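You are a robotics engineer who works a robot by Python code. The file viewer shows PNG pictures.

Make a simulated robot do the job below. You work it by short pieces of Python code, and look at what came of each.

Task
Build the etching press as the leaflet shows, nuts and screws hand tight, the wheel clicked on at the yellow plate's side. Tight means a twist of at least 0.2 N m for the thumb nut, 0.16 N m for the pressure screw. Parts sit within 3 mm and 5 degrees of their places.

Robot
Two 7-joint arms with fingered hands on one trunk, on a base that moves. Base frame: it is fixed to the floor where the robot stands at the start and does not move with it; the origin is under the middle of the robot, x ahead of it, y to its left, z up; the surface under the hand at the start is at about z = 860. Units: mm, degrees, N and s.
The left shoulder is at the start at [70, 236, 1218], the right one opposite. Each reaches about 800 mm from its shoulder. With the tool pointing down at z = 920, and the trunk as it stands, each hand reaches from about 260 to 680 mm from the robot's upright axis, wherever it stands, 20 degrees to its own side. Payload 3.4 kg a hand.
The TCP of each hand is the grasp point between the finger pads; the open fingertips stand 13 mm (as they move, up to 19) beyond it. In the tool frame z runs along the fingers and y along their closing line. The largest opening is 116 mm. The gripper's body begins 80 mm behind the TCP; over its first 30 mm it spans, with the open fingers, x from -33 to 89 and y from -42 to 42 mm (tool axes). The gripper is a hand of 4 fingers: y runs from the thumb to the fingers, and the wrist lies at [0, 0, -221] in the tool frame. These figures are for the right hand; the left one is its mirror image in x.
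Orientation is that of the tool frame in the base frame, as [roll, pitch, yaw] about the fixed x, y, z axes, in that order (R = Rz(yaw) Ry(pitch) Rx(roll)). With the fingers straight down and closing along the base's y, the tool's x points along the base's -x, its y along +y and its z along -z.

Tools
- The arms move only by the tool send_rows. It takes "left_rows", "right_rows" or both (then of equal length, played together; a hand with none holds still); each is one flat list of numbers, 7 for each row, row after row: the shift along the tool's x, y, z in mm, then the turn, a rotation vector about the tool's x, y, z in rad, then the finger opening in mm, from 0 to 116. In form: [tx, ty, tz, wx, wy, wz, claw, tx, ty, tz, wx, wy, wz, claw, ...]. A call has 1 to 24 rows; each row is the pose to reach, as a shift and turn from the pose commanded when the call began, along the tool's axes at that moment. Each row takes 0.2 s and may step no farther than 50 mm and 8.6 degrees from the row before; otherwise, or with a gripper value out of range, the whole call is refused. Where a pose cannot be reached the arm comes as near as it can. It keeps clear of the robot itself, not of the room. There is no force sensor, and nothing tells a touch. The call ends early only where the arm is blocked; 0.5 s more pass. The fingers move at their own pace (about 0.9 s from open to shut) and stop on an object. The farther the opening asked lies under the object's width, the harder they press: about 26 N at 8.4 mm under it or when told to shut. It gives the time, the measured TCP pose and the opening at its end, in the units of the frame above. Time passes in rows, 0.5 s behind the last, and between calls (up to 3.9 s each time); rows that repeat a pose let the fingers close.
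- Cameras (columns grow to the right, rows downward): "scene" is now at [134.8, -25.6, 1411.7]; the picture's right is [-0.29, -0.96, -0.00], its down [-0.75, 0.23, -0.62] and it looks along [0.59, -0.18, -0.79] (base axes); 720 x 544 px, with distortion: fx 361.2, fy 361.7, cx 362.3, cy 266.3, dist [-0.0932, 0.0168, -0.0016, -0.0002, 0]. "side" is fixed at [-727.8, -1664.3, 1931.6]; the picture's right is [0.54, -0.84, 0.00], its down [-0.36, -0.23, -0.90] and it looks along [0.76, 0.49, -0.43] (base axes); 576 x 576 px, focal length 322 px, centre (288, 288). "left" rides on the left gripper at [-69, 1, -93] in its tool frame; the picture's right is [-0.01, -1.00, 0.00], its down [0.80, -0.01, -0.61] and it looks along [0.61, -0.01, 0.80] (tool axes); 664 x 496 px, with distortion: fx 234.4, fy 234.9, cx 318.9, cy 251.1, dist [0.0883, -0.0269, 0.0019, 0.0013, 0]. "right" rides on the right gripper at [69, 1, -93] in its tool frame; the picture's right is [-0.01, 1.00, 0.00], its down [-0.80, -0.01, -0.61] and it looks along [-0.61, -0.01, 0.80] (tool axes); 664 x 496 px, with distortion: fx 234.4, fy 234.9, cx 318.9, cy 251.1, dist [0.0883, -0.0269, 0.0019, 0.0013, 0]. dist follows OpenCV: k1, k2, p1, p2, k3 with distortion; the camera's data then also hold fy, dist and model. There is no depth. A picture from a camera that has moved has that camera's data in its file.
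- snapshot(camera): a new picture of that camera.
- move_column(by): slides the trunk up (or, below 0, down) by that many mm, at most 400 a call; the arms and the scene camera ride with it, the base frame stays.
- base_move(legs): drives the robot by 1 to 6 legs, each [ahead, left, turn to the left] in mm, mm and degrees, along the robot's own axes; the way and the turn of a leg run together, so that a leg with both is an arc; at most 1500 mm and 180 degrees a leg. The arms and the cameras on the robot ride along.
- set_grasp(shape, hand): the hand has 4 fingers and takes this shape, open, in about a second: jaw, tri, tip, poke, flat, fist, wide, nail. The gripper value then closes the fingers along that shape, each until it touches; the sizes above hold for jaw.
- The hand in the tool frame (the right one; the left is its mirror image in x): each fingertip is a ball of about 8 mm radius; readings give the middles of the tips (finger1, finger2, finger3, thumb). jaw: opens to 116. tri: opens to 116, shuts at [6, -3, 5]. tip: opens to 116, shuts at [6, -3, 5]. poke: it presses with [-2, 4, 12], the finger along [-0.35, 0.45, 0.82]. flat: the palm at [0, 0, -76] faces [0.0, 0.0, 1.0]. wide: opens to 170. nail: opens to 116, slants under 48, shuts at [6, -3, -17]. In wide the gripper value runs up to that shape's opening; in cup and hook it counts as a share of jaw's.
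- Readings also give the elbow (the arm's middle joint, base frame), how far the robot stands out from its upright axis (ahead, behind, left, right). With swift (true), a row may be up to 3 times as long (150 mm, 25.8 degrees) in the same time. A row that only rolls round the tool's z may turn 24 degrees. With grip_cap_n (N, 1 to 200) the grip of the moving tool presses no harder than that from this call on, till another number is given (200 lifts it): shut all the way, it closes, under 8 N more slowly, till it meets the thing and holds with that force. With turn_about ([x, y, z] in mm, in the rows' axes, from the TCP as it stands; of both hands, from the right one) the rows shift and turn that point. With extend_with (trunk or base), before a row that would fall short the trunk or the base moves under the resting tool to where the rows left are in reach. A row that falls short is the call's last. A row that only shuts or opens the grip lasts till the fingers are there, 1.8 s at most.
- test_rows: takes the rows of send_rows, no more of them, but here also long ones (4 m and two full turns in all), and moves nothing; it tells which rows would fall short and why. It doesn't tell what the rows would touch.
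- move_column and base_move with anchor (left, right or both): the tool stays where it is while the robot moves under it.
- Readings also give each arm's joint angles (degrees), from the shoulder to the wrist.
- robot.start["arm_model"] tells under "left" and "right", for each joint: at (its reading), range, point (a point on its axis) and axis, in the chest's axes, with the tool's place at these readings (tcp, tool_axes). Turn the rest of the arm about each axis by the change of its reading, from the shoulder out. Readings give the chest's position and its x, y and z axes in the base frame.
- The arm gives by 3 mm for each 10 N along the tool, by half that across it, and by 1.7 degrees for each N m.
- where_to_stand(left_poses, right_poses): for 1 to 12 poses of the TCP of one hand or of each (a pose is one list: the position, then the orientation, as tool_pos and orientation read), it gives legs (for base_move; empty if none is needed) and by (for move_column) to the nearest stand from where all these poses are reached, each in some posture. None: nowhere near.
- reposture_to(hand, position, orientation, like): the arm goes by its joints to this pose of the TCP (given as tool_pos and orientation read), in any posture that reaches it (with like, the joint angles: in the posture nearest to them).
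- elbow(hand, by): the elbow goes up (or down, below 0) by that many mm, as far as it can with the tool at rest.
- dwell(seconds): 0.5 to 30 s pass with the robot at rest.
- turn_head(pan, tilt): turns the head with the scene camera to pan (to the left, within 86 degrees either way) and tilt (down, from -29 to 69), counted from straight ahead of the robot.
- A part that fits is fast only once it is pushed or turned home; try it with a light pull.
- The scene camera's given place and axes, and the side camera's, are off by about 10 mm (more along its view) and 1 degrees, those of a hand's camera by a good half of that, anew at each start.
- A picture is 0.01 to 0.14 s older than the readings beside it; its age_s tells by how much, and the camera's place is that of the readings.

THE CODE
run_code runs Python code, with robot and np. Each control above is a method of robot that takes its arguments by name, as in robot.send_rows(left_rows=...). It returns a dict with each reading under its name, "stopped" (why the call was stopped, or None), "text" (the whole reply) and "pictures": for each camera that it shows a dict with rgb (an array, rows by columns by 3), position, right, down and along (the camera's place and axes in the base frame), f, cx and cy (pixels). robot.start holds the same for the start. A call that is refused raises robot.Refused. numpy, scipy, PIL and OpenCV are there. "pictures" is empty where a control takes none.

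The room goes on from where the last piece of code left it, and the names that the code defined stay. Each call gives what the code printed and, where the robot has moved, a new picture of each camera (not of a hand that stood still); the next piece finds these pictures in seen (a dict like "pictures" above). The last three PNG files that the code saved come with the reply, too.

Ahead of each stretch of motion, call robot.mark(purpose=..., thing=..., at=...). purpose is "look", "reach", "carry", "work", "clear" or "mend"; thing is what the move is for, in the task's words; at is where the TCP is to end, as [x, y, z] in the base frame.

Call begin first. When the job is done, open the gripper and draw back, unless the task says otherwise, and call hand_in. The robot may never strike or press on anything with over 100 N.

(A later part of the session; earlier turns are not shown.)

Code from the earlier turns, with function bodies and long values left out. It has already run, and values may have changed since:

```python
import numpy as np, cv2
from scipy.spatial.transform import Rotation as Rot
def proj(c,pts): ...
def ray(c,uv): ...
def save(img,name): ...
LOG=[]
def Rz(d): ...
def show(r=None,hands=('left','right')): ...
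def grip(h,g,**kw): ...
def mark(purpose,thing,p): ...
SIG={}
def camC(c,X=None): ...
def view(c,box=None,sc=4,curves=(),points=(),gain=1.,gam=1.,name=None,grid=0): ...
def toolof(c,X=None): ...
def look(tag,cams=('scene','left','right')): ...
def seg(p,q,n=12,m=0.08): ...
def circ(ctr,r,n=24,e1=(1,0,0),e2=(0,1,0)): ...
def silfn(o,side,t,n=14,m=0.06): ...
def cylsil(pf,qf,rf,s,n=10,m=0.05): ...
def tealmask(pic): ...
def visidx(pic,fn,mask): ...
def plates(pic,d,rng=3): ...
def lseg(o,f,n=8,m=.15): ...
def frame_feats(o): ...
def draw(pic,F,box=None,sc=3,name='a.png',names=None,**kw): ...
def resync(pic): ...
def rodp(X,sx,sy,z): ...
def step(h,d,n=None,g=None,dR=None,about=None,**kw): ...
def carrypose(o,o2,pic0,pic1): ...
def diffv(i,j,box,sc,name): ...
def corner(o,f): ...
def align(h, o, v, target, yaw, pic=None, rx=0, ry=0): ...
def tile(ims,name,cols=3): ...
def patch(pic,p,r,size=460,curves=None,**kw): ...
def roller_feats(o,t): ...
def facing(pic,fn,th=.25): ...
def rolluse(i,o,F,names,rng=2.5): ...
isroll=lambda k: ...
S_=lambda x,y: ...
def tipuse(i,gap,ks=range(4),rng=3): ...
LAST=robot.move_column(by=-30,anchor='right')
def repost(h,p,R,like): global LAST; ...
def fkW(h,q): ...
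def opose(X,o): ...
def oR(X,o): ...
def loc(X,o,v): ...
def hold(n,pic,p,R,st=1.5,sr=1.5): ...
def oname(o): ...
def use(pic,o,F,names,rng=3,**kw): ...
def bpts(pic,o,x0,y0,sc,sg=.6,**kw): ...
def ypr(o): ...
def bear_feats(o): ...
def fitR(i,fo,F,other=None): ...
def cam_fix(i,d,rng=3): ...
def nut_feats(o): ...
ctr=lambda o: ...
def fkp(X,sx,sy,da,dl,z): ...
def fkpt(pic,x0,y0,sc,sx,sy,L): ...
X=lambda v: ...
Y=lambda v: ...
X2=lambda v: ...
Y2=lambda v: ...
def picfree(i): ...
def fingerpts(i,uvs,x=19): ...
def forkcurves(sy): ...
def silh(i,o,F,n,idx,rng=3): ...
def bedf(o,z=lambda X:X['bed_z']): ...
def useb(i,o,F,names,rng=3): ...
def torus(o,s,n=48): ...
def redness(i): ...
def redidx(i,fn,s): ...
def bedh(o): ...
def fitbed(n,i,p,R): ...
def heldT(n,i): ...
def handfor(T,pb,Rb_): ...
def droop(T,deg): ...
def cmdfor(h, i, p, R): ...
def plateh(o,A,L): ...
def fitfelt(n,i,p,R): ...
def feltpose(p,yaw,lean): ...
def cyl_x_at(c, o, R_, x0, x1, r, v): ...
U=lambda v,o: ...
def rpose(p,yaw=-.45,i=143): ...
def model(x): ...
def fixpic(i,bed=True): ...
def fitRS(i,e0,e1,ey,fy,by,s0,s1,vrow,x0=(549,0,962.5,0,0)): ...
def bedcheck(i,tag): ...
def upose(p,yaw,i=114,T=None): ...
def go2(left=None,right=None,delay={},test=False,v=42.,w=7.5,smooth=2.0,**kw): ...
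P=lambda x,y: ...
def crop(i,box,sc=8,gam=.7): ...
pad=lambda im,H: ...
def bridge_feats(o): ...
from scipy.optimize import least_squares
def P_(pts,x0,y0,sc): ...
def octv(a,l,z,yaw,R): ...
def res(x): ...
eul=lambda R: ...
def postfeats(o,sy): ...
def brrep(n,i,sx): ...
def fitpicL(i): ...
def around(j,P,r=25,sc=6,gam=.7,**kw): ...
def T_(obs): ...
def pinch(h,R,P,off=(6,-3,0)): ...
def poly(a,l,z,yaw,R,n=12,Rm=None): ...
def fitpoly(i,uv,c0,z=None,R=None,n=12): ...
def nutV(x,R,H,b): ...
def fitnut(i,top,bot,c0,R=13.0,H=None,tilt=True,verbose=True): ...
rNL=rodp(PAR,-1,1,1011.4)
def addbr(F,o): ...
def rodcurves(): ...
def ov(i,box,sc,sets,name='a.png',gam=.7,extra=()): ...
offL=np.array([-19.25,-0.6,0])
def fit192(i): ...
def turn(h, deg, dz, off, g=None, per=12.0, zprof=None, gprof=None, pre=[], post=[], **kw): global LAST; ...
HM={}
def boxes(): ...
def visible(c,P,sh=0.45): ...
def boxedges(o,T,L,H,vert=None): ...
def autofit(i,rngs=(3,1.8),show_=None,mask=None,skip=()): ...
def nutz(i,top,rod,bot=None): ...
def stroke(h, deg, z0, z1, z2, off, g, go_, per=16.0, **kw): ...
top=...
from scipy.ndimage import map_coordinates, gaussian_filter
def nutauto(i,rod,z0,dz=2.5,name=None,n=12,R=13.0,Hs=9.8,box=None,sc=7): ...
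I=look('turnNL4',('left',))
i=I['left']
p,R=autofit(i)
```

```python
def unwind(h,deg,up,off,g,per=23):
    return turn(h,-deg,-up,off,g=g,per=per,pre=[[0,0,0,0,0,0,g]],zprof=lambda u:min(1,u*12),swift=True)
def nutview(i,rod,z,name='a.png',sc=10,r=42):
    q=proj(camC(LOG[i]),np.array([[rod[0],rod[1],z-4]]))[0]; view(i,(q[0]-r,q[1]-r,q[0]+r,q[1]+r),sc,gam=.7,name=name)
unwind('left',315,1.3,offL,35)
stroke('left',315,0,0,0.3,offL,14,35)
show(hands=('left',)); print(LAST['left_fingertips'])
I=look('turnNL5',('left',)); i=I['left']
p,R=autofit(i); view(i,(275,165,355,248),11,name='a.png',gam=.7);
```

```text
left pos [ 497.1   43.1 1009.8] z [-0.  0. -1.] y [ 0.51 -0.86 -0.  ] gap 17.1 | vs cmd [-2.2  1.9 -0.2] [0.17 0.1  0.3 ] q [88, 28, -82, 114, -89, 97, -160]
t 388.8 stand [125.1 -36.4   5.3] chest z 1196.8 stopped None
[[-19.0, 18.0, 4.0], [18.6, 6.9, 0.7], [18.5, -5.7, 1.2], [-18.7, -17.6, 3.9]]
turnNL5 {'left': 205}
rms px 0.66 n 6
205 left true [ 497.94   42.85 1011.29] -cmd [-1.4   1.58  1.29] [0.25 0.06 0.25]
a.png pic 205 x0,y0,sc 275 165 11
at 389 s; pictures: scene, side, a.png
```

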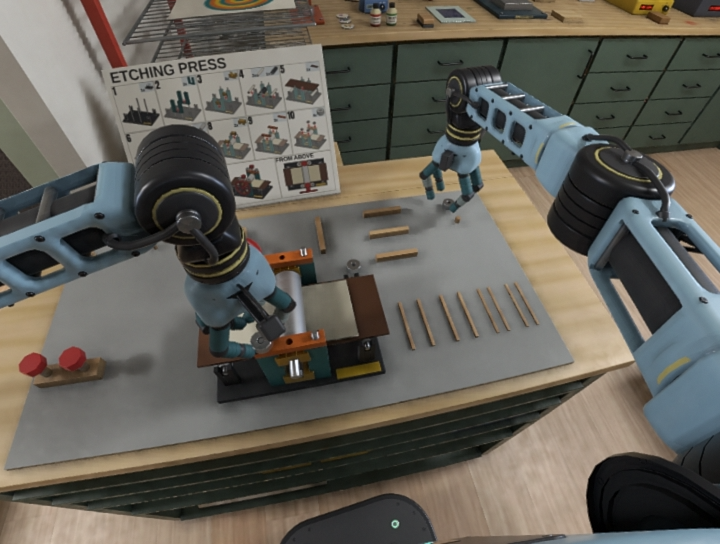

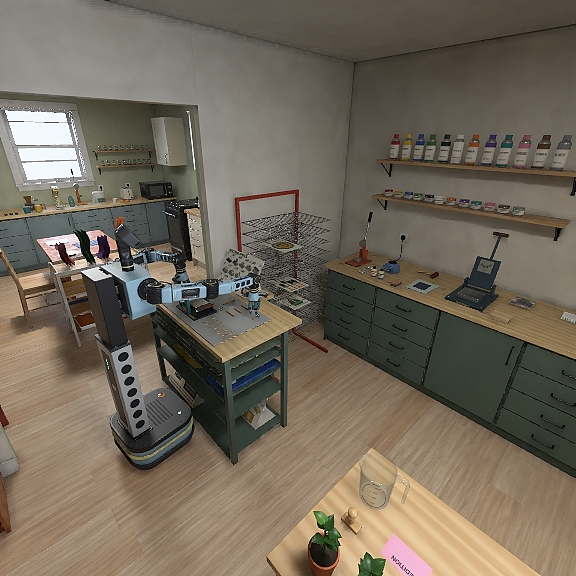

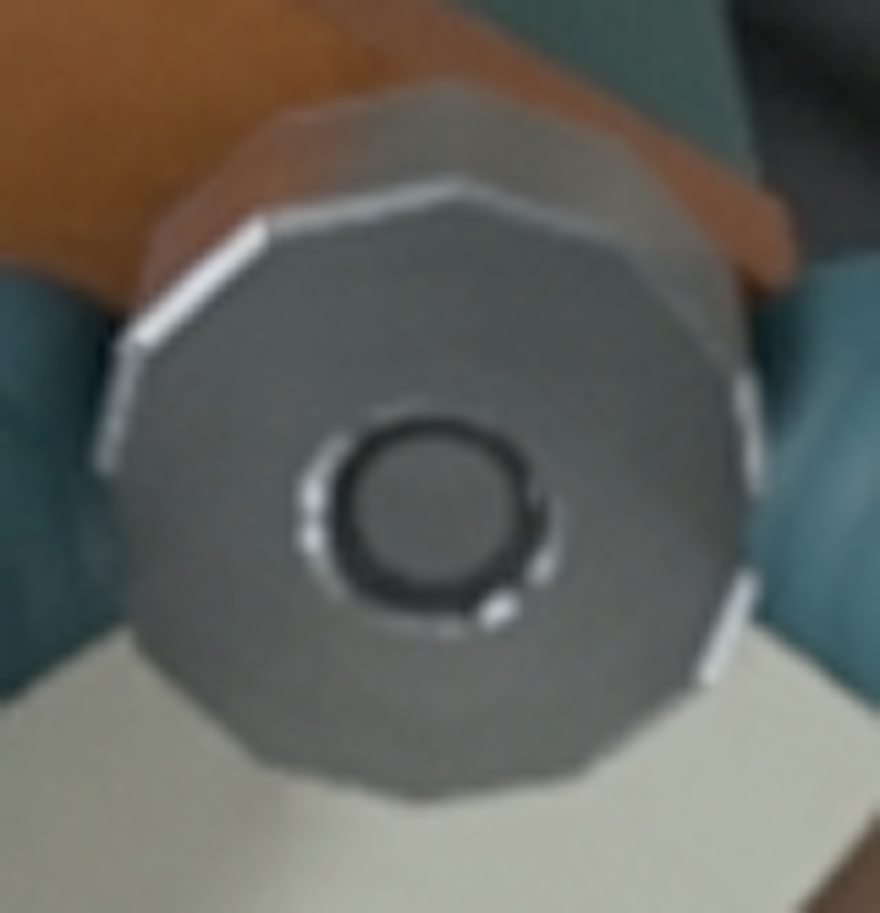

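```python
unwind('left',315,0.3,offL,35)
stroke('left',180,0,0,0.3,offL,14,35)
show(hands=('left',)); print(LAST['left_fingertips'])
I=look('turnNL6',('left',)); i=I['left']
p,R=autofit(i); view(i,(275,165,355,248),11,name='a.png',gam=.7);
```

```text
left pos [ 463.1   39.4 1010.8] z [-0. -0. -1.] y [ 0.26  0.96 -0.  ] gap 19.6 | vs cmd [-0.8  1.7  0.8] [-0.1   0.03 -0.1 ] q [92, 30, -84, 121, -85, 95, -19]
t 397.5 stand [125.  -36.4   5.3] chest z 1191.0 stopped None
[[-18.6, 17.3, 3.2], [18.3, 4.9, -0.1], [19.4, -5.1, -0.5], [-18.5, -17.3, 3.1]]
turnNL6 {'left': 206}
rms px 0.602 n 6
206 left true [ 462.79   37.65 1011.4 ] -cmd [-1.14 -0.07  1.4 ] [-0.16  0.03 -0.07]
a.png pic 206 x0,y0,sc 275 165 11
at 398 s; pictures: scene, left, side, a.png
```

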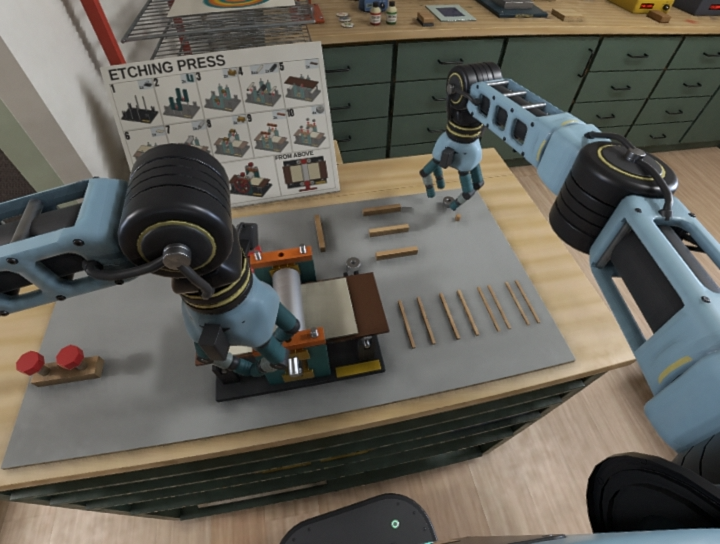

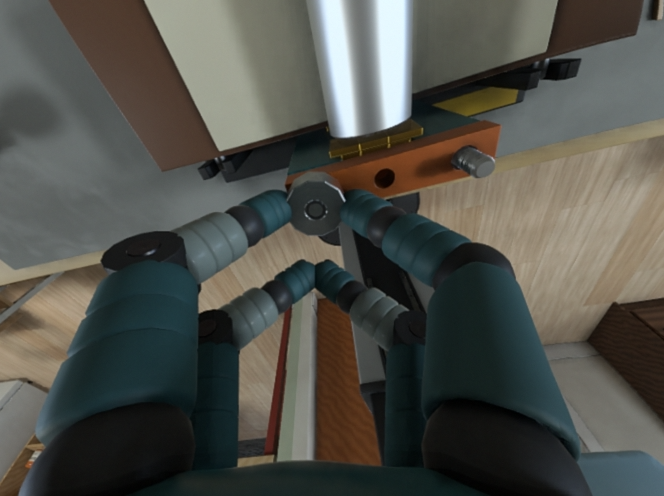

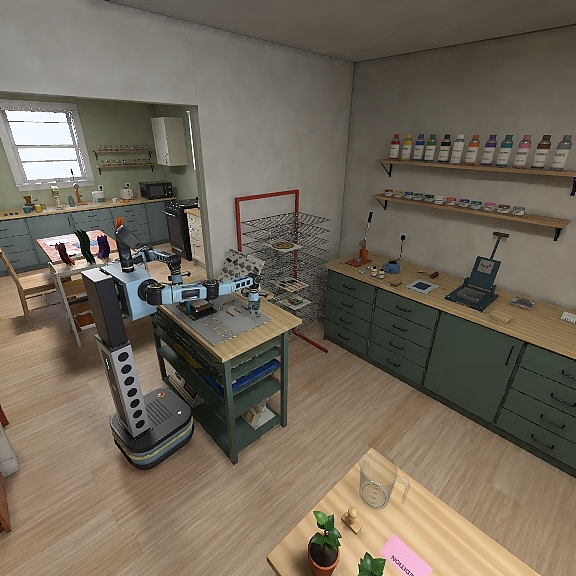

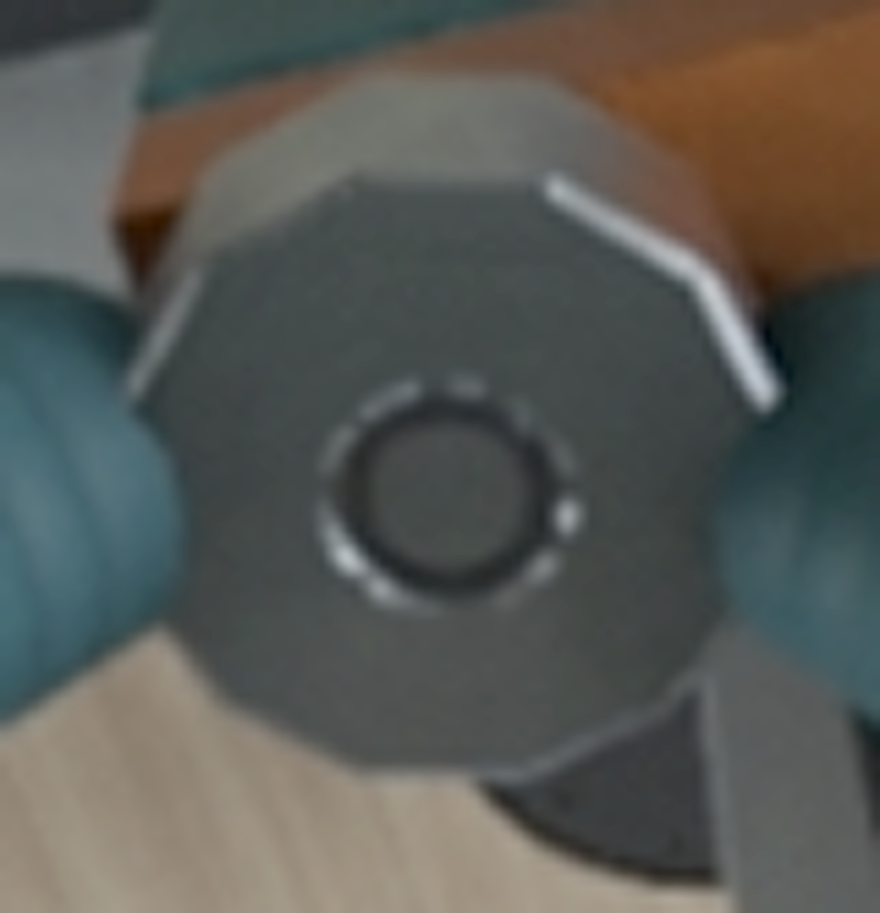

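```python
turn('left',135,0.2,offL,per=12,swift=True)
show(hands=('left',)); print(LAST['left_fingertips'])
I=look('turnNL7',('left',)); i=I['left']
p,R=autofit(i); view(i,(275,165,355,248),11,name='a.png',gam=.7);
```

```text
left pos [ 499.8   44.5 1011.1] z [-0.  0. -1.] y [ 0.5  -0.86 -0.  ] gap 18.8 | vs cmd [0.4 3.3 1.3] [0.  0.  0.2] q [89, 28, -82, 114, -88, 97, -160]
t 400.7 stand [125.  -36.4   5.3] chest z 1195.9 stopped None
[[-18.6, 17.3, 3.2], [19.0, 5.4, 0.4], [19.0, -6.0, 0.2], [-19.1, -17.8, 4.4]]
turnNL7 {'left': 207}
rms px 0.732 n 6
207 left true [ 499.72   43.54 1012.34] -cmd [0.39 2.27 2.54] [ 0.13 -0.04  0.32]
a.png pic 207 x0,y0,sc 275 165 11
at 401 s; pictures: scene, left, side, a.png
```

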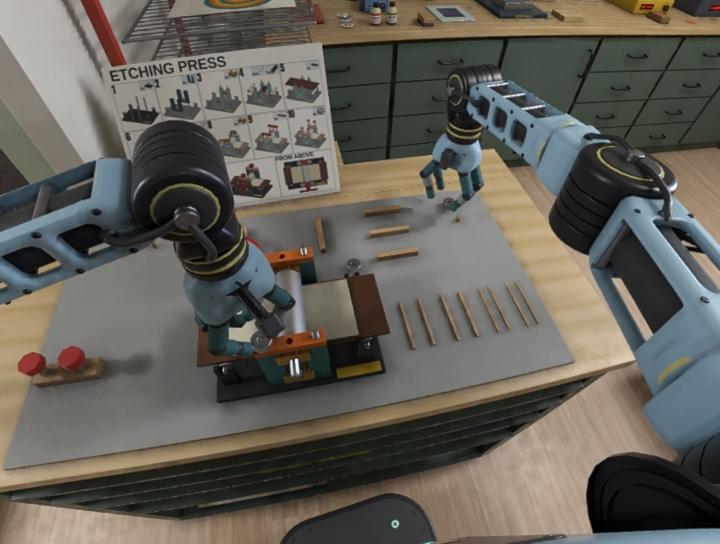

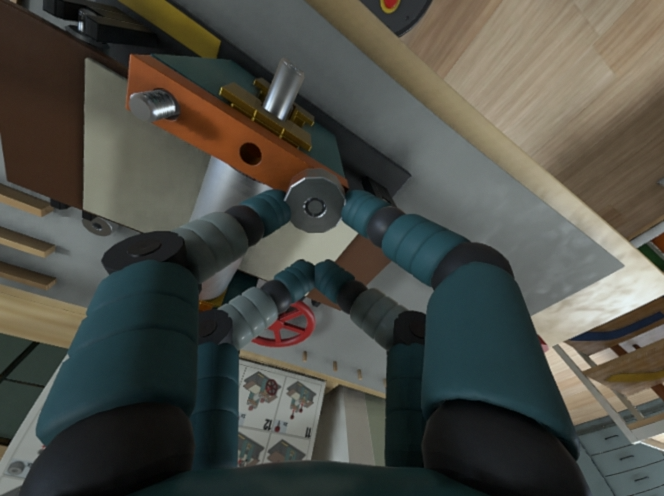

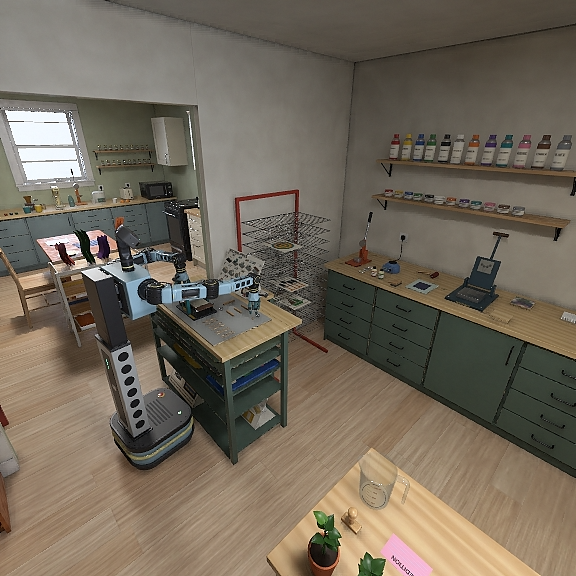

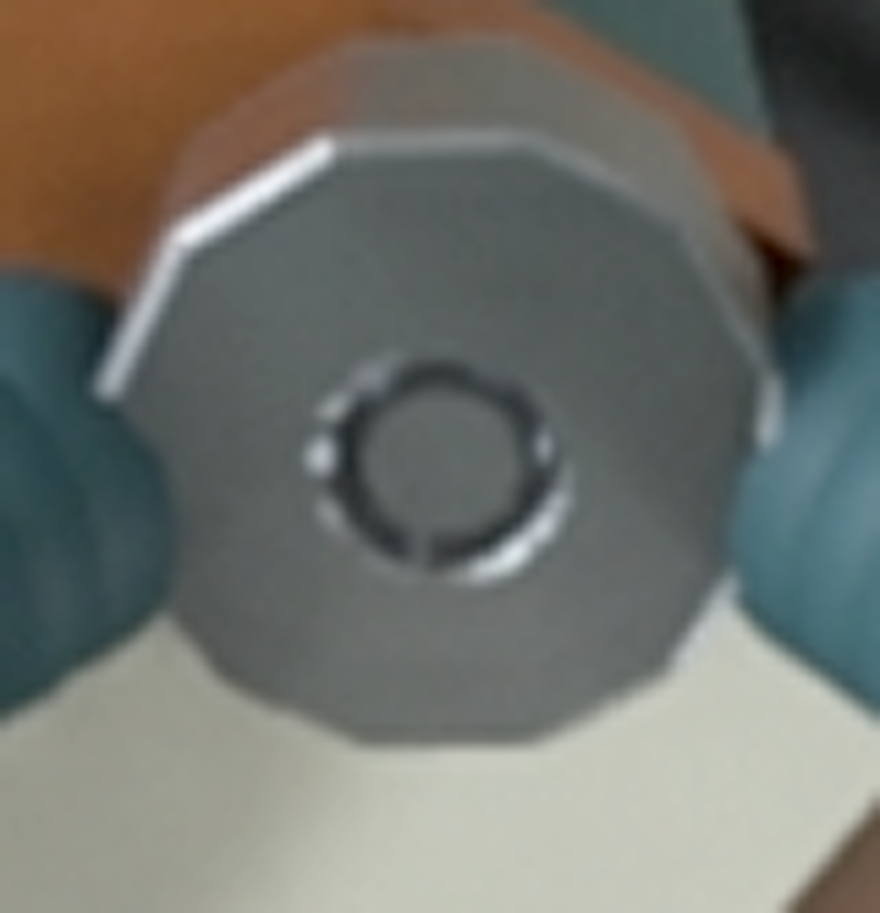

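```python
def relrot(i,j):
    # true motion of the hand camera between two nearby pictures, from the same fitted edges
    pi,Ri=toolof(LOG[i]); pj,Rj=toolof(LOG[j]); return (pj-pi).round(2),Rot.from_matrix(Rj@Ri.T).as_rotvec(degrees=True).round(3)
def loosen(i):
    for k in range(3): SIG['p%d_%d'%(i,k)]=1.5; SIG['p%d_%d'%(i,k+3)]=.25
grip('left',35); show(hands=('left',))
j=look('openNL',('left',))['left']
autofit(j)
for k in(207,j): loosen(k); autofit(k,rngs=(1.8,))
print(relrot(207,j))
# direct: rotation from far features
def flowfit(i,j):
    a=cv2.cvtColor(LOG[i]['rgb'],cv2.COLOR_RGB2GRAY); b=cv2.cvtColor(LOG[j]['rgb'],cv2.COLOR_RGB2GRAY)
    mk=cv2.dilate(HM[LOG[i]['name']],np.ones((31,31),np.uint8))==0; mk[170:300,250:380]=False
    p0=cv2.goodFeaturesToTrack(a,300,.01,8,mask=mk.astype(np.uint8)); p1,s,e=cv2.calcOpticalFlowPyrLK(a,b,p0,None,winSize=(15,15))
    return p0[s[:,0]==1,0],p1[s[:,0]==1,0]
p0,p1=flowfit(207,j); im=LOG[207]['rgb'].copy(); im=cv2.resize(im,None,fx=2,fy=2)
for u,v in zip(p0,p1): cv2.line(im,tuple((u*2).astype(int)),tuple((u*2+(v-u)*20).astype(int)),(255,255,0),1,cv2.LINE_AA); cv2.circle(im,tuple((u*2).astype(int)),2,(255,0,0),-1)
save(im,'b.png'); view(j,(275,165,355,248),11,name='a.png',gam=.7);
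```

```text
left pos [ 497.9   43.1 1012.2] z [ 0. -0. -1.] y [ 0.5  -0.86  0.  ] gap 35.0 | vs cmd [-1.5  1.9  2.4] [-0.04 -0.14  0.2 ] q [89, 28, -82, 114, -88, 97, -160]
t 401.8 stand [125.  -36.4   5.3] chest z 1195.2 stopped None
openNL {'left': 208}
rms px 0.658 n 6
208 left true [ 498.59   42.15 1012.55] -cmd [-0.74  0.88  2.75] [ 0.09 -0.01  0.17]
rms px 0.674 n 6
207 left true [ 499.68   43.25 1012.35] -cmd [0.35 1.98 2.55] [0.4  0.01 0.45]
rms px 0.618 n 6
208 left true [ 498.67   41.87 1012.58] -cmd [-0.67  0.6   2.78] [0.37 0.1  0.24]
(array([-1.01, -1.38,  0.23]), array([-0.03,  0.09, -0.21]))
a.png pic 208 x0,y0,sc 275 165 11
at 402 s; pictures: scene, left, side, b.png, a.png
```

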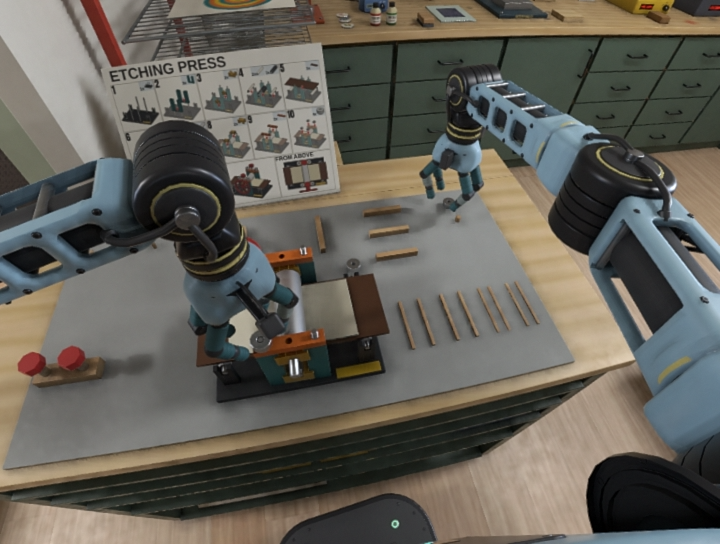

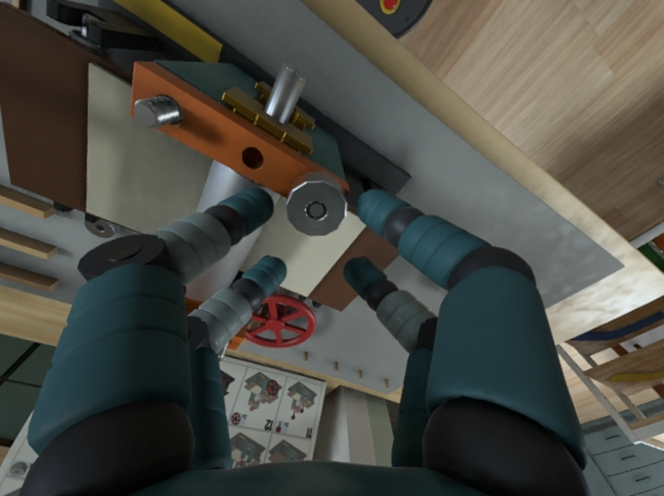

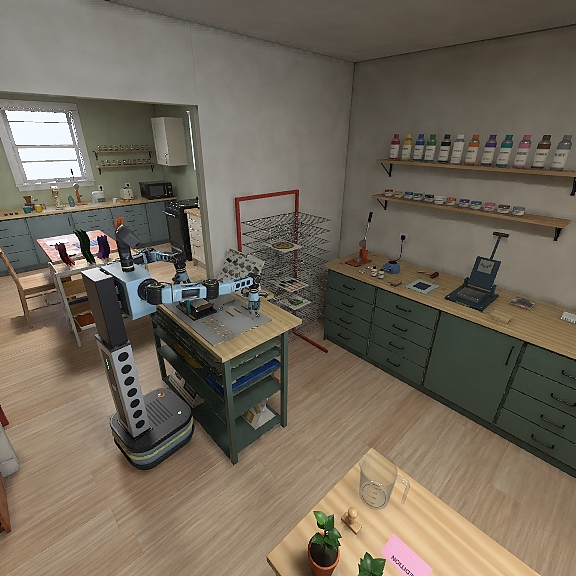

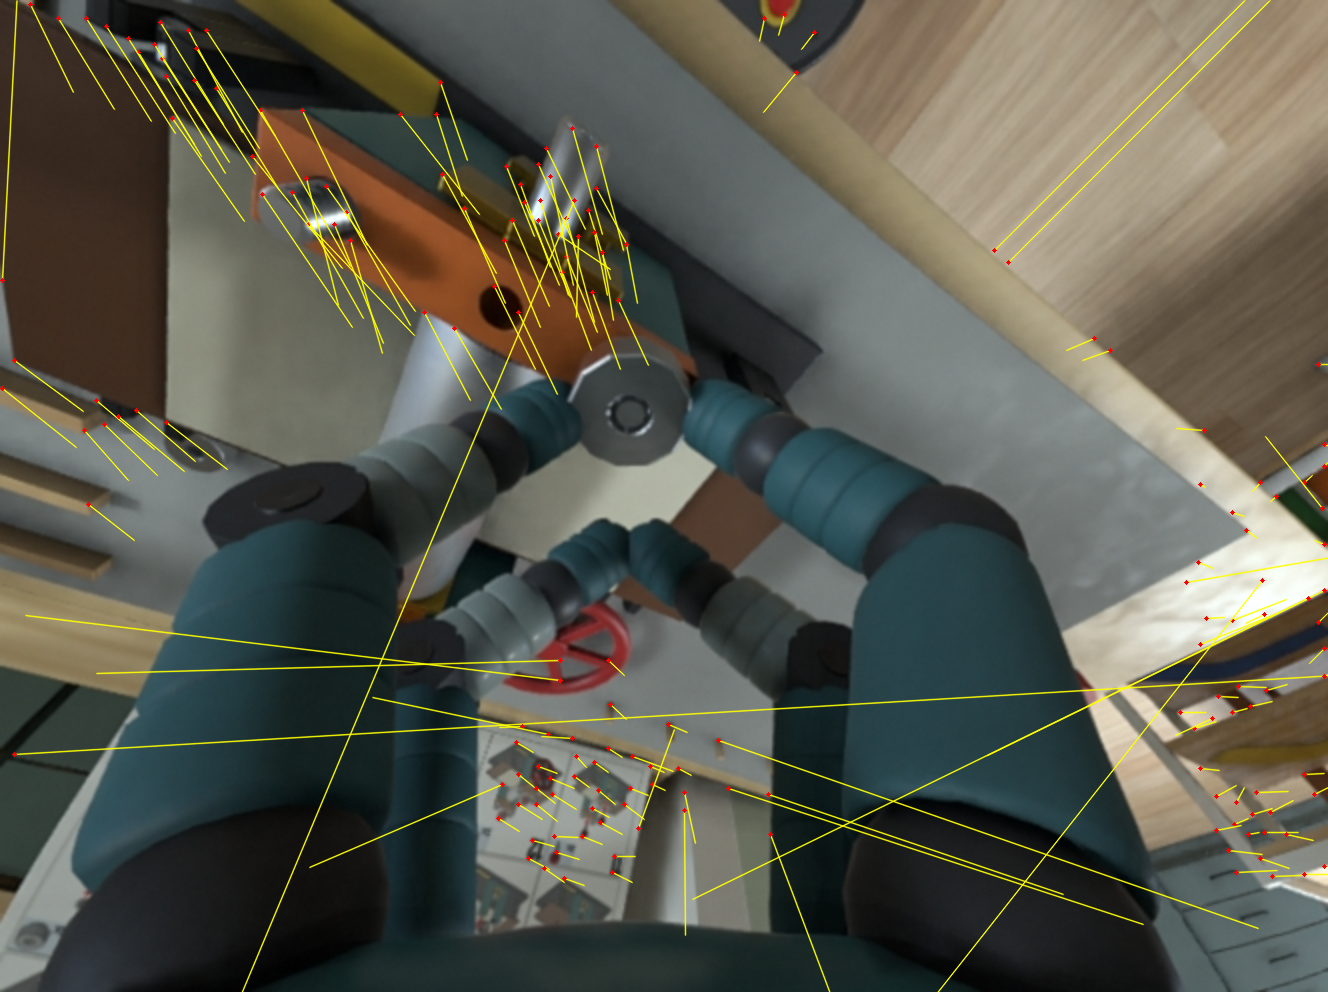

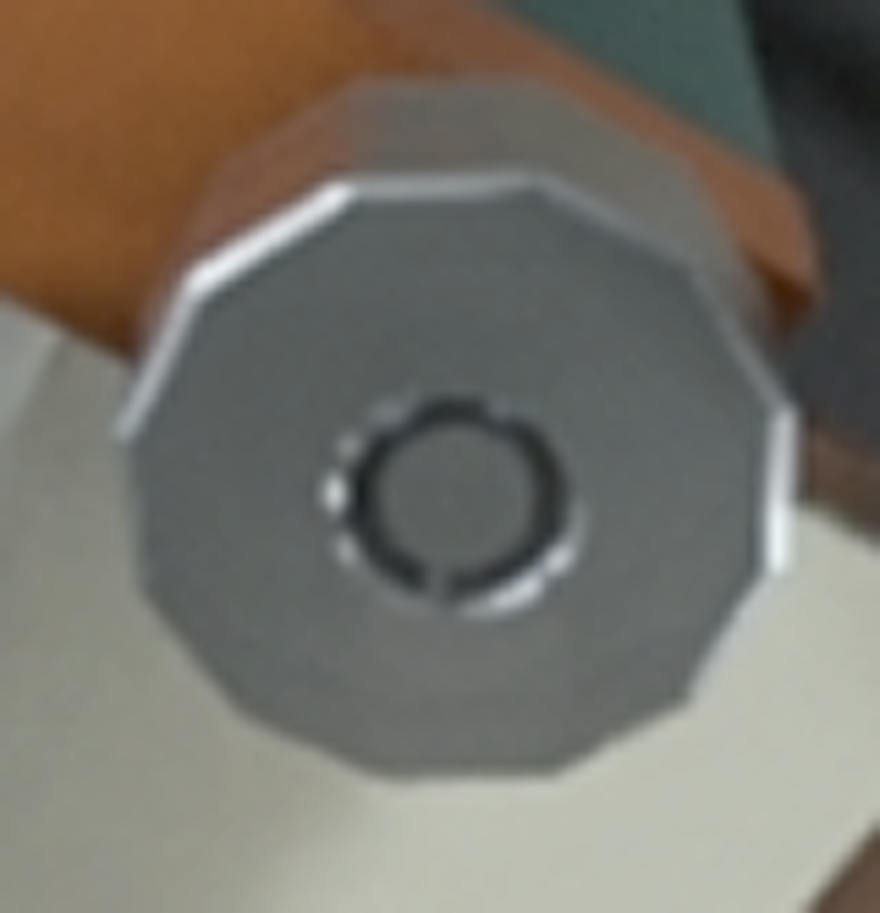

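```python
def raycast(c,uv):
    o=np.array(c['position'],float); out=[]
    for q in uv:
        d=np.array(ray(c,q)); d=d[-1] if d.ndim>1 else d
        best=None
        for ce,hs in boxes()+[((549.26,0.7,876),(84.7,124.5,6)),((634,0,850),(236,500,19.6))]:
            with np.errstate(divide='ignore',invalid='ignore'):
                t1=(np.array(ce)-hs-1-o)/d; t2=(np.array(ce)+hs+1-o)/d
            tn=np.minimum(t1,t2).max(); tf=np.maximum(t1,t2).min()
            if 0<tn<tf and (best is None or tn<best): best=tn
        if best is None:
            n=np.array([-0.94,0,0.34]); t=((np.array([884,0,860])-o)@n)/(d@n) if d@n<0 else -1
            P=o+t*d
            if t>0 and -170<P[1]<330 and 860<P[2]<1200: best=t
            else: best=min(2500,-o[2]/d[2]) if d[2]<0 else 2500
        out.append(o+best*d)
    return np.array(out)
def spring(i,j,axis):
    h=LOG[i]['name']; p0,p1=flowfit(i,j); c=camC(LOG[i]); P=raycast(c,p0); pt,Rt=toolof(LOG[i])
    def res(x):
        dR=Rot.from_rotvec(x[3:],degrees=True).as_matrix()
        return (proj(c,(P-pt-x[:3])@dR+pt)-p1).ravel()
    s=least_squares(res,np.zeros(6),loss='cauchy',f_scale=.15); x=s.x
    J=s.jac; sd=np.sqrt(np.diag(np.linalg.inv(J.T@J)))*.15
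    F=-x[:3]*np.array([10/1.5,10/1.5,10/3]); M=-x[5]/1.7; r=(np.array(axis)-pt)[:2]/1000
    print('spring back',x.round(3),'sd',sd.round(3),'n',(np.abs(s.fun)<.3).sum()//2,'| F',F.round(1),'Mz at TCP %.3f, twist about the axis %.3f'%(M,M-(r[0]*F[1]-r[1]*F[0])))
print(np.array(ray(camC(LOG[207]),np.array([300,200.]))))
spring(207,208,rNL)
```

```text
[[ 0.4   0.16 -0.9 ]]
spring back [-1.02 -1.31  0.24 -0.01  0.07 -0.15] sd [0.02 0.03 0.05 0.01 0.01 0.01] n 103 | F [ 6.8  8.7 -0.8] Mz at TCP 0.089, twist about the axis 0.181
at 402 s; pictures: none, as the robot has not moved
```

```python
print(LAST['text'][:900])
mark('work','thumb nut',rNL+Rz(45)@[19,0,0])
turn('left',-30,0.8,offL,g=35,per=15,swift=True)
turn('left',14,0,offL,g=0,per=4,pre=[[0,0,0,0,0,0,0]],grip_cap_n=200)
show(hands=('left',)); print(LAST['left_fingertips'])
i=look('tightNL',('left',))['left']; autofit(i)
view(i,(275,165,355,248),11,name='a.png',gam=.7);
```

```text
time_s: 401.8
left_tool_pos: [493.5, -78.6, 1012.2]
left_orientation: [179.9, -0.1, 16.2]
left_finger_gap: 35.0
left_shape: tri
left_fingertips: [[-18.8, 25.6, 5.0], [19.0, 22.2, 3.8], [18.4, -22.6, 4.3], [-19.5, -25.9, 4.0]]
left_joint angles: [89.0, 28.2, -82.1, 113.6, -88.0, 97.2, -159.8]
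left_elbow: [482.6, 223.6, 1197.0]
right_tool_pos: [681.8, -510.2, 913.8]
right_orientation: [-180.0, 0.0, -66.1]
right_finger_gap: 38.6
right_shape: jaw
right_fingertips: [[19.1, 27.2, 4.0], [-19.4, 27.3, 4.5], [-19.8, -26.6, 4.0], [17.7, -25.9, 3.9]]
right_joint angles: [83.1, 27.8, -85.8, 29.8, -93.9, 85.0, -30.5]
right_elbow: [382.3, -447.0, 1166.9]
left joints allow a turn about the tool's z of: [10.0, -330.0]
trunk travel left (down, up): [-702.0, 238.0]
robot x, y, heading: [112.5, -65.6, -8.7]
stands out: [698.0, 263.0, 399.0, 444.0]
chest position: [114.4, -66.2, 1195.2]
chest axes: [[0.9889
left pos [ 496.1   47.  1010. ] z [ 0.    0.01 -1.  ] y [ 0.72 -0.69 -0.  ] gap 12.6 | vs cmd [-0.1  1.4  1. ] [ 0.29 -0.14  0.1 ] q [89, 29, -82, 115, -88, 97, -144]
t 405.1 stand [125.1 -36.4   5.3] chest z 1195.1 stopped None
[[-18.7, 17.6, 4.3], [18.7, 6.1, 3.6], [18.9, -5.0, 4.4], [-19.1, -16.9, 3.8]]
tightNL {'left': 209}
rms px 0.717 n 6
209 left true [ 495.21   46.26 1010.95] -cmd [-0.96  0.67  1.95] [ 0.37 -0.06  0.08]
a.png pic 209 x0,y0,sc 275 165 11
at 405 s; pictures: scene, left, side, a.png
```

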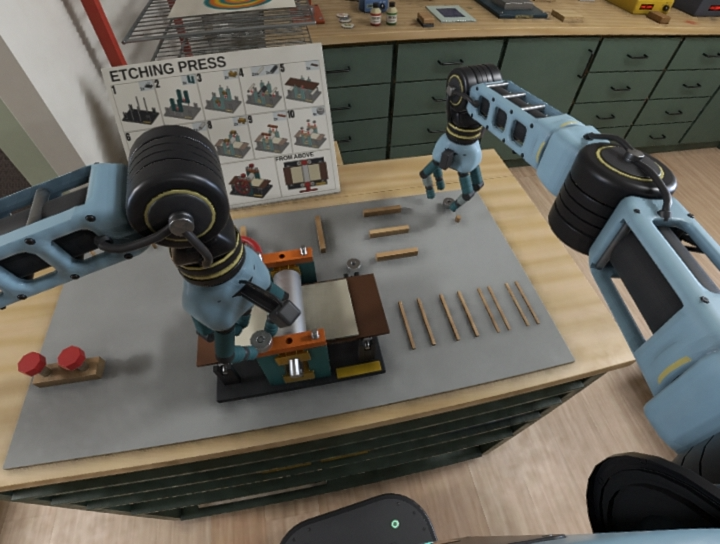

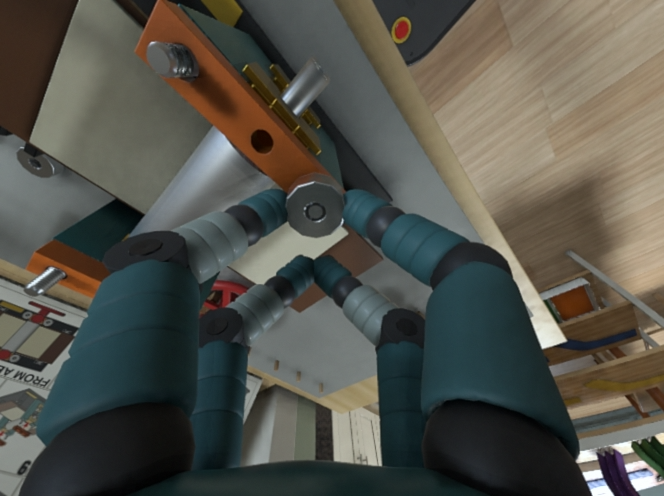

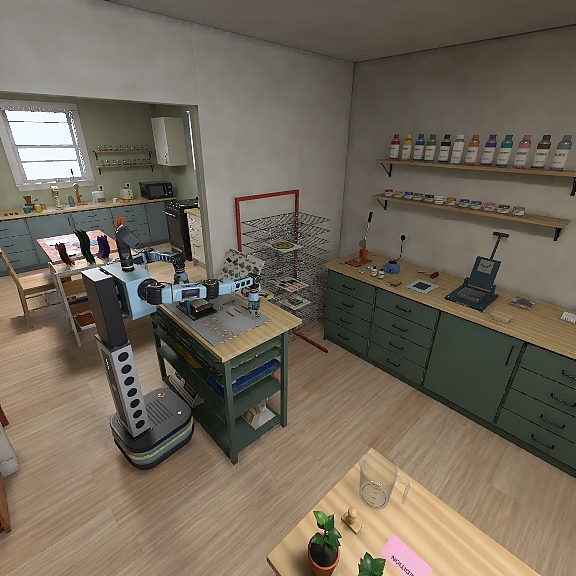

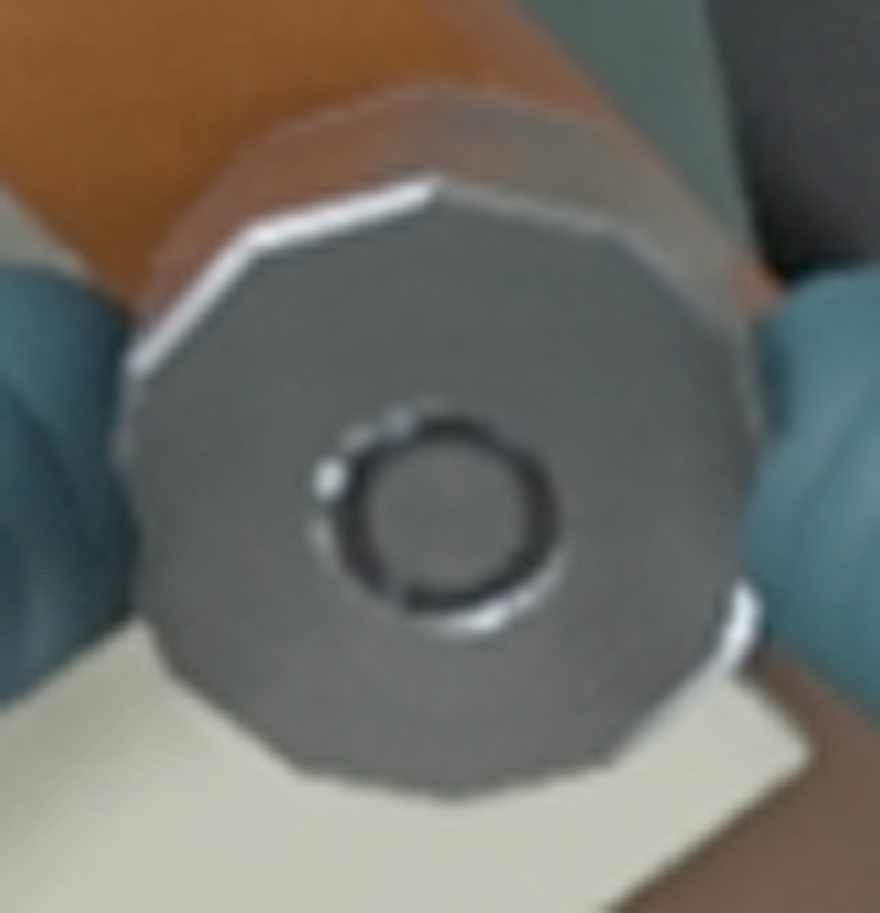

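```python
grip('left',35); show(hands=('left',))
j=look('openNL2',('left',))['left']; autofit(j)
spring(209,j,rNL)
save(np.hstack([view(k,(225,150,405,300),4,gam=.7) for k in (209,j)]),'a.png')
```

```text
left pos [ 495.3   45.9 1010. ] z [ 0.    0.01 -1.  ] y [ 0.72 -0.69 -0.  ] gap 35.6 | vs cmd [-0.9  0.3  1. ] [ 0.29 -0.14  0.1 ] q [89, 29, -82, 115, -88, 97, -144]
t 406.4 stand [125.1 -36.4   5.3] chest z 1195.2 stopped None
openNL2 {'left': 210}
rms px 0.601 n 6
210 left true [ 495.33   45.95 1010.93] -cmd [-0.84  0.35  1.93] [ 0.35 -0.09  0.11]
spring back [ 0.22 -0.41 -0.27 -0.03 -0.   -0.  ] sd [0.02 0.02 0.04 0.01 0.01 0.01] n 95 | F [-1.5  2.7  0.9] Mz at TCP 0.001, twist about the axis 0.059
at 406 s; pictures: scene, left, side, a.png
```

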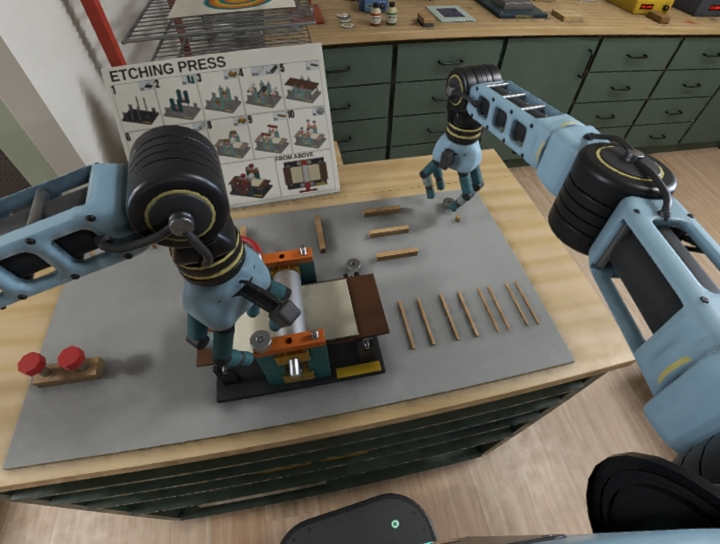

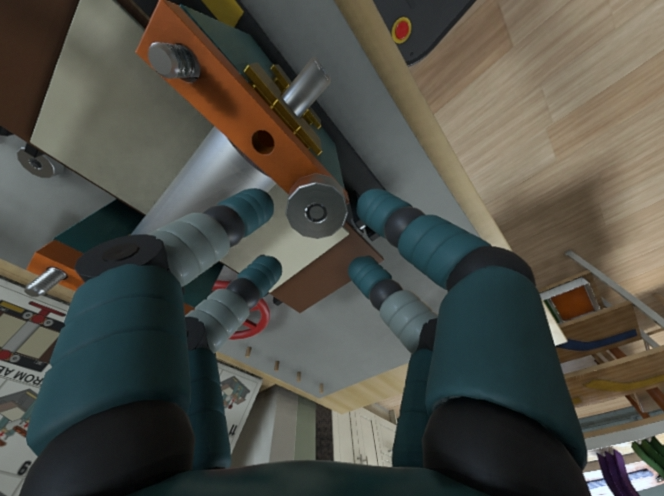

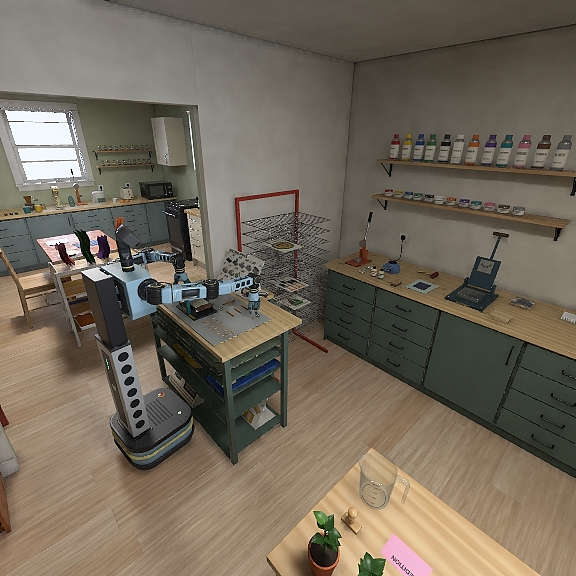

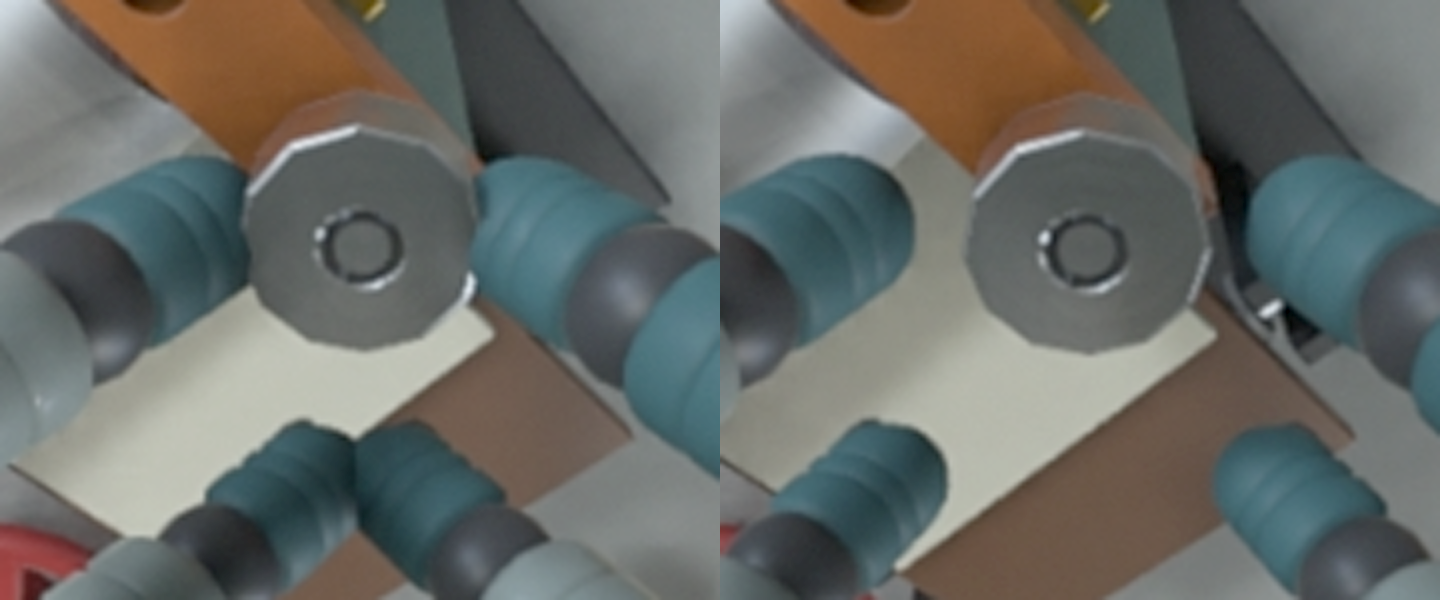

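```python
turn('left',-17,0.0,offL,g=35,per=8.5)
turn('left',10,0,offL,g=0,per=5,pre=[[0,0,0,0,0,0,0],[0,0,0,0,0,0,0]])
show(hands=('left',)); print(LAST['left_fingertips'])
i=look('tightNL2',('left',))['left']; autofit(i)
i2=look('tightNL2b',('left',))['left']
view(i,(275,165,355,248),11,name='a.png',gam=.7); spring(i,i2,rNL)
```

```text
left pos [ 493.5   48.9 1007.8] z [ 0.  0. -1.] y [ 0.8 -0.6 -0. ] gap 14.3 | vs cmd [-0.9  1.8 -1.2] [ 0.16 -0.12 -0.  ] q [88, 30, -82, 116, -88, 97, -137]
t 409.6 stand [125.  -36.4   5.3] chest z 1195.1 stopped None
[[-18.9, 17.0, 4.6], [18.9, 3.7, 3.9], [19.0, -4.5, 4.8], [-19.1, -17.1, 4.2]]
tightNL2 {'left': 211}
rms px 0.773 n 6
211 left true [ 493.23   48.54 1009.93] -cmd [-1.2   1.36  0.93] [ 0.23 -0.14  0.04]
tightNL2b {'left': 212}
a.png pic 211 x0,y0,sc 275 165 11
spring back [ 0.   -0.    0.01  0.    0.    0.  ] sd [0.01 0.01 0.02 0.   0.01 0.  ] n 158 | F [-0.  0. -0.] Mz at TCP -0.001, twist about the axis -0.000
at 410 s; pictures: scene, left, side, a.png
```

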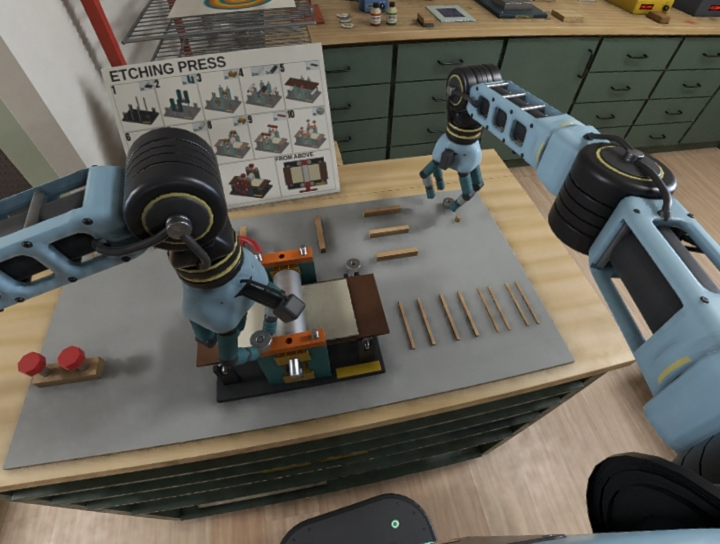

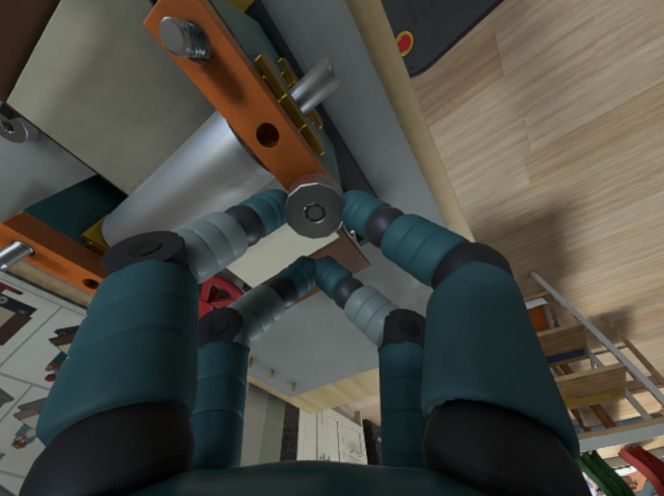

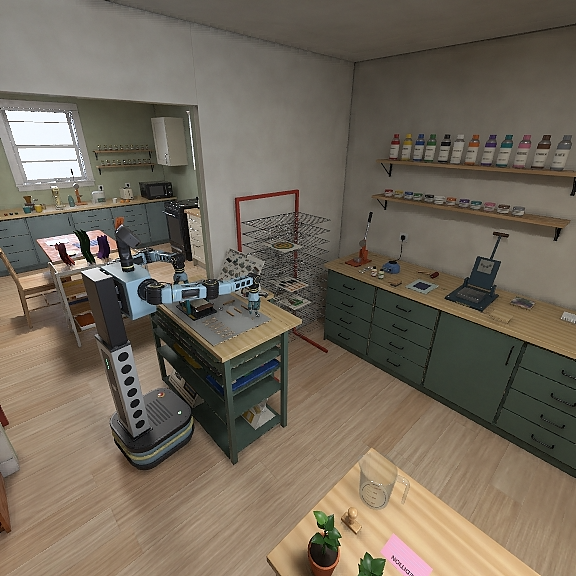

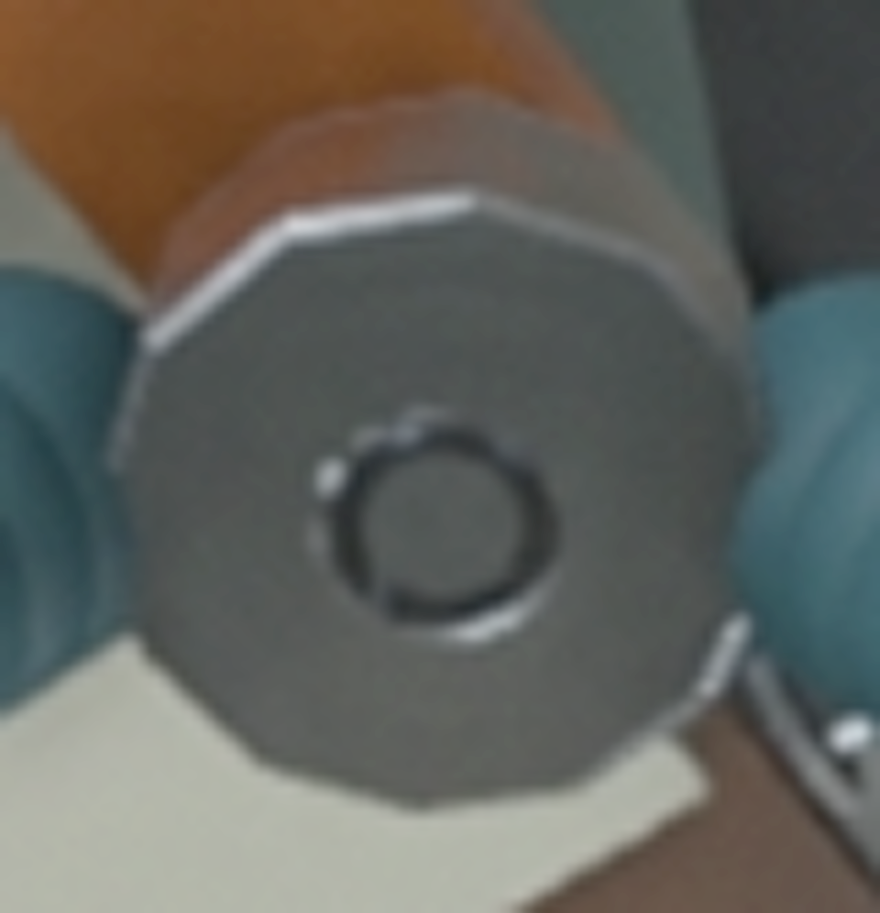

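```python
turn('left',24,0,offL,g=0,per=24,swift=True)
show(hands=('left',)); print(LAST['left_fingertips'])
i=look('tightNL3',('left',))['left']; autofit(i)
view(i,(275,165,355,248),11,name='a.png',gam=.7)
robot.dwell(seconds=0.5); i2=look('tightNL3b',('left',))['left']; spring(i,i2,rNL); print(LOG[i]['age_s'])
```

```text
left pos [ 497.7   43.2 1010.4] z [ 0.    0.01 -1.  ] y [ 0.49 -0.87 -0.  ] gap 13.7 | vs cmd [-1.8  2.2  1.4] [ 0.32 -0.16  0.5 ] q [88, 28, -82, 114, -89, 97, -160]
t 410.8 stand [125.1 -36.4   5.3] chest z 1196.6 stopped None
[[-18.9, 17.0, 4.6], [18.9, 3.7, 3.9], [19.0, -4.5, 4.8], [-20.0, -17.9, 4.2]]
tightNL3 {'left': 213}
rms px 0.675 n 6
213 left true [ 497.9    42.94 1011.85] -cmd [-1.59  1.97  2.85] [ 0.31 -0.15  0.6 ]
a.png pic 213 x0,y0,sc 275 165 11
tightNL3b {'left': 214}
spring back [-0.    0.06  0.09 -0.02 -0.03  0.05] sd [0.02 0.02 0.04 0.01 0.01 0.01] n 131 | F [ 0.  -0.4 -0.3] Mz at TCP -0.028, twist about the axis -0.034
0.045
at 411 s; pictures: scene, left, side, a.png
```

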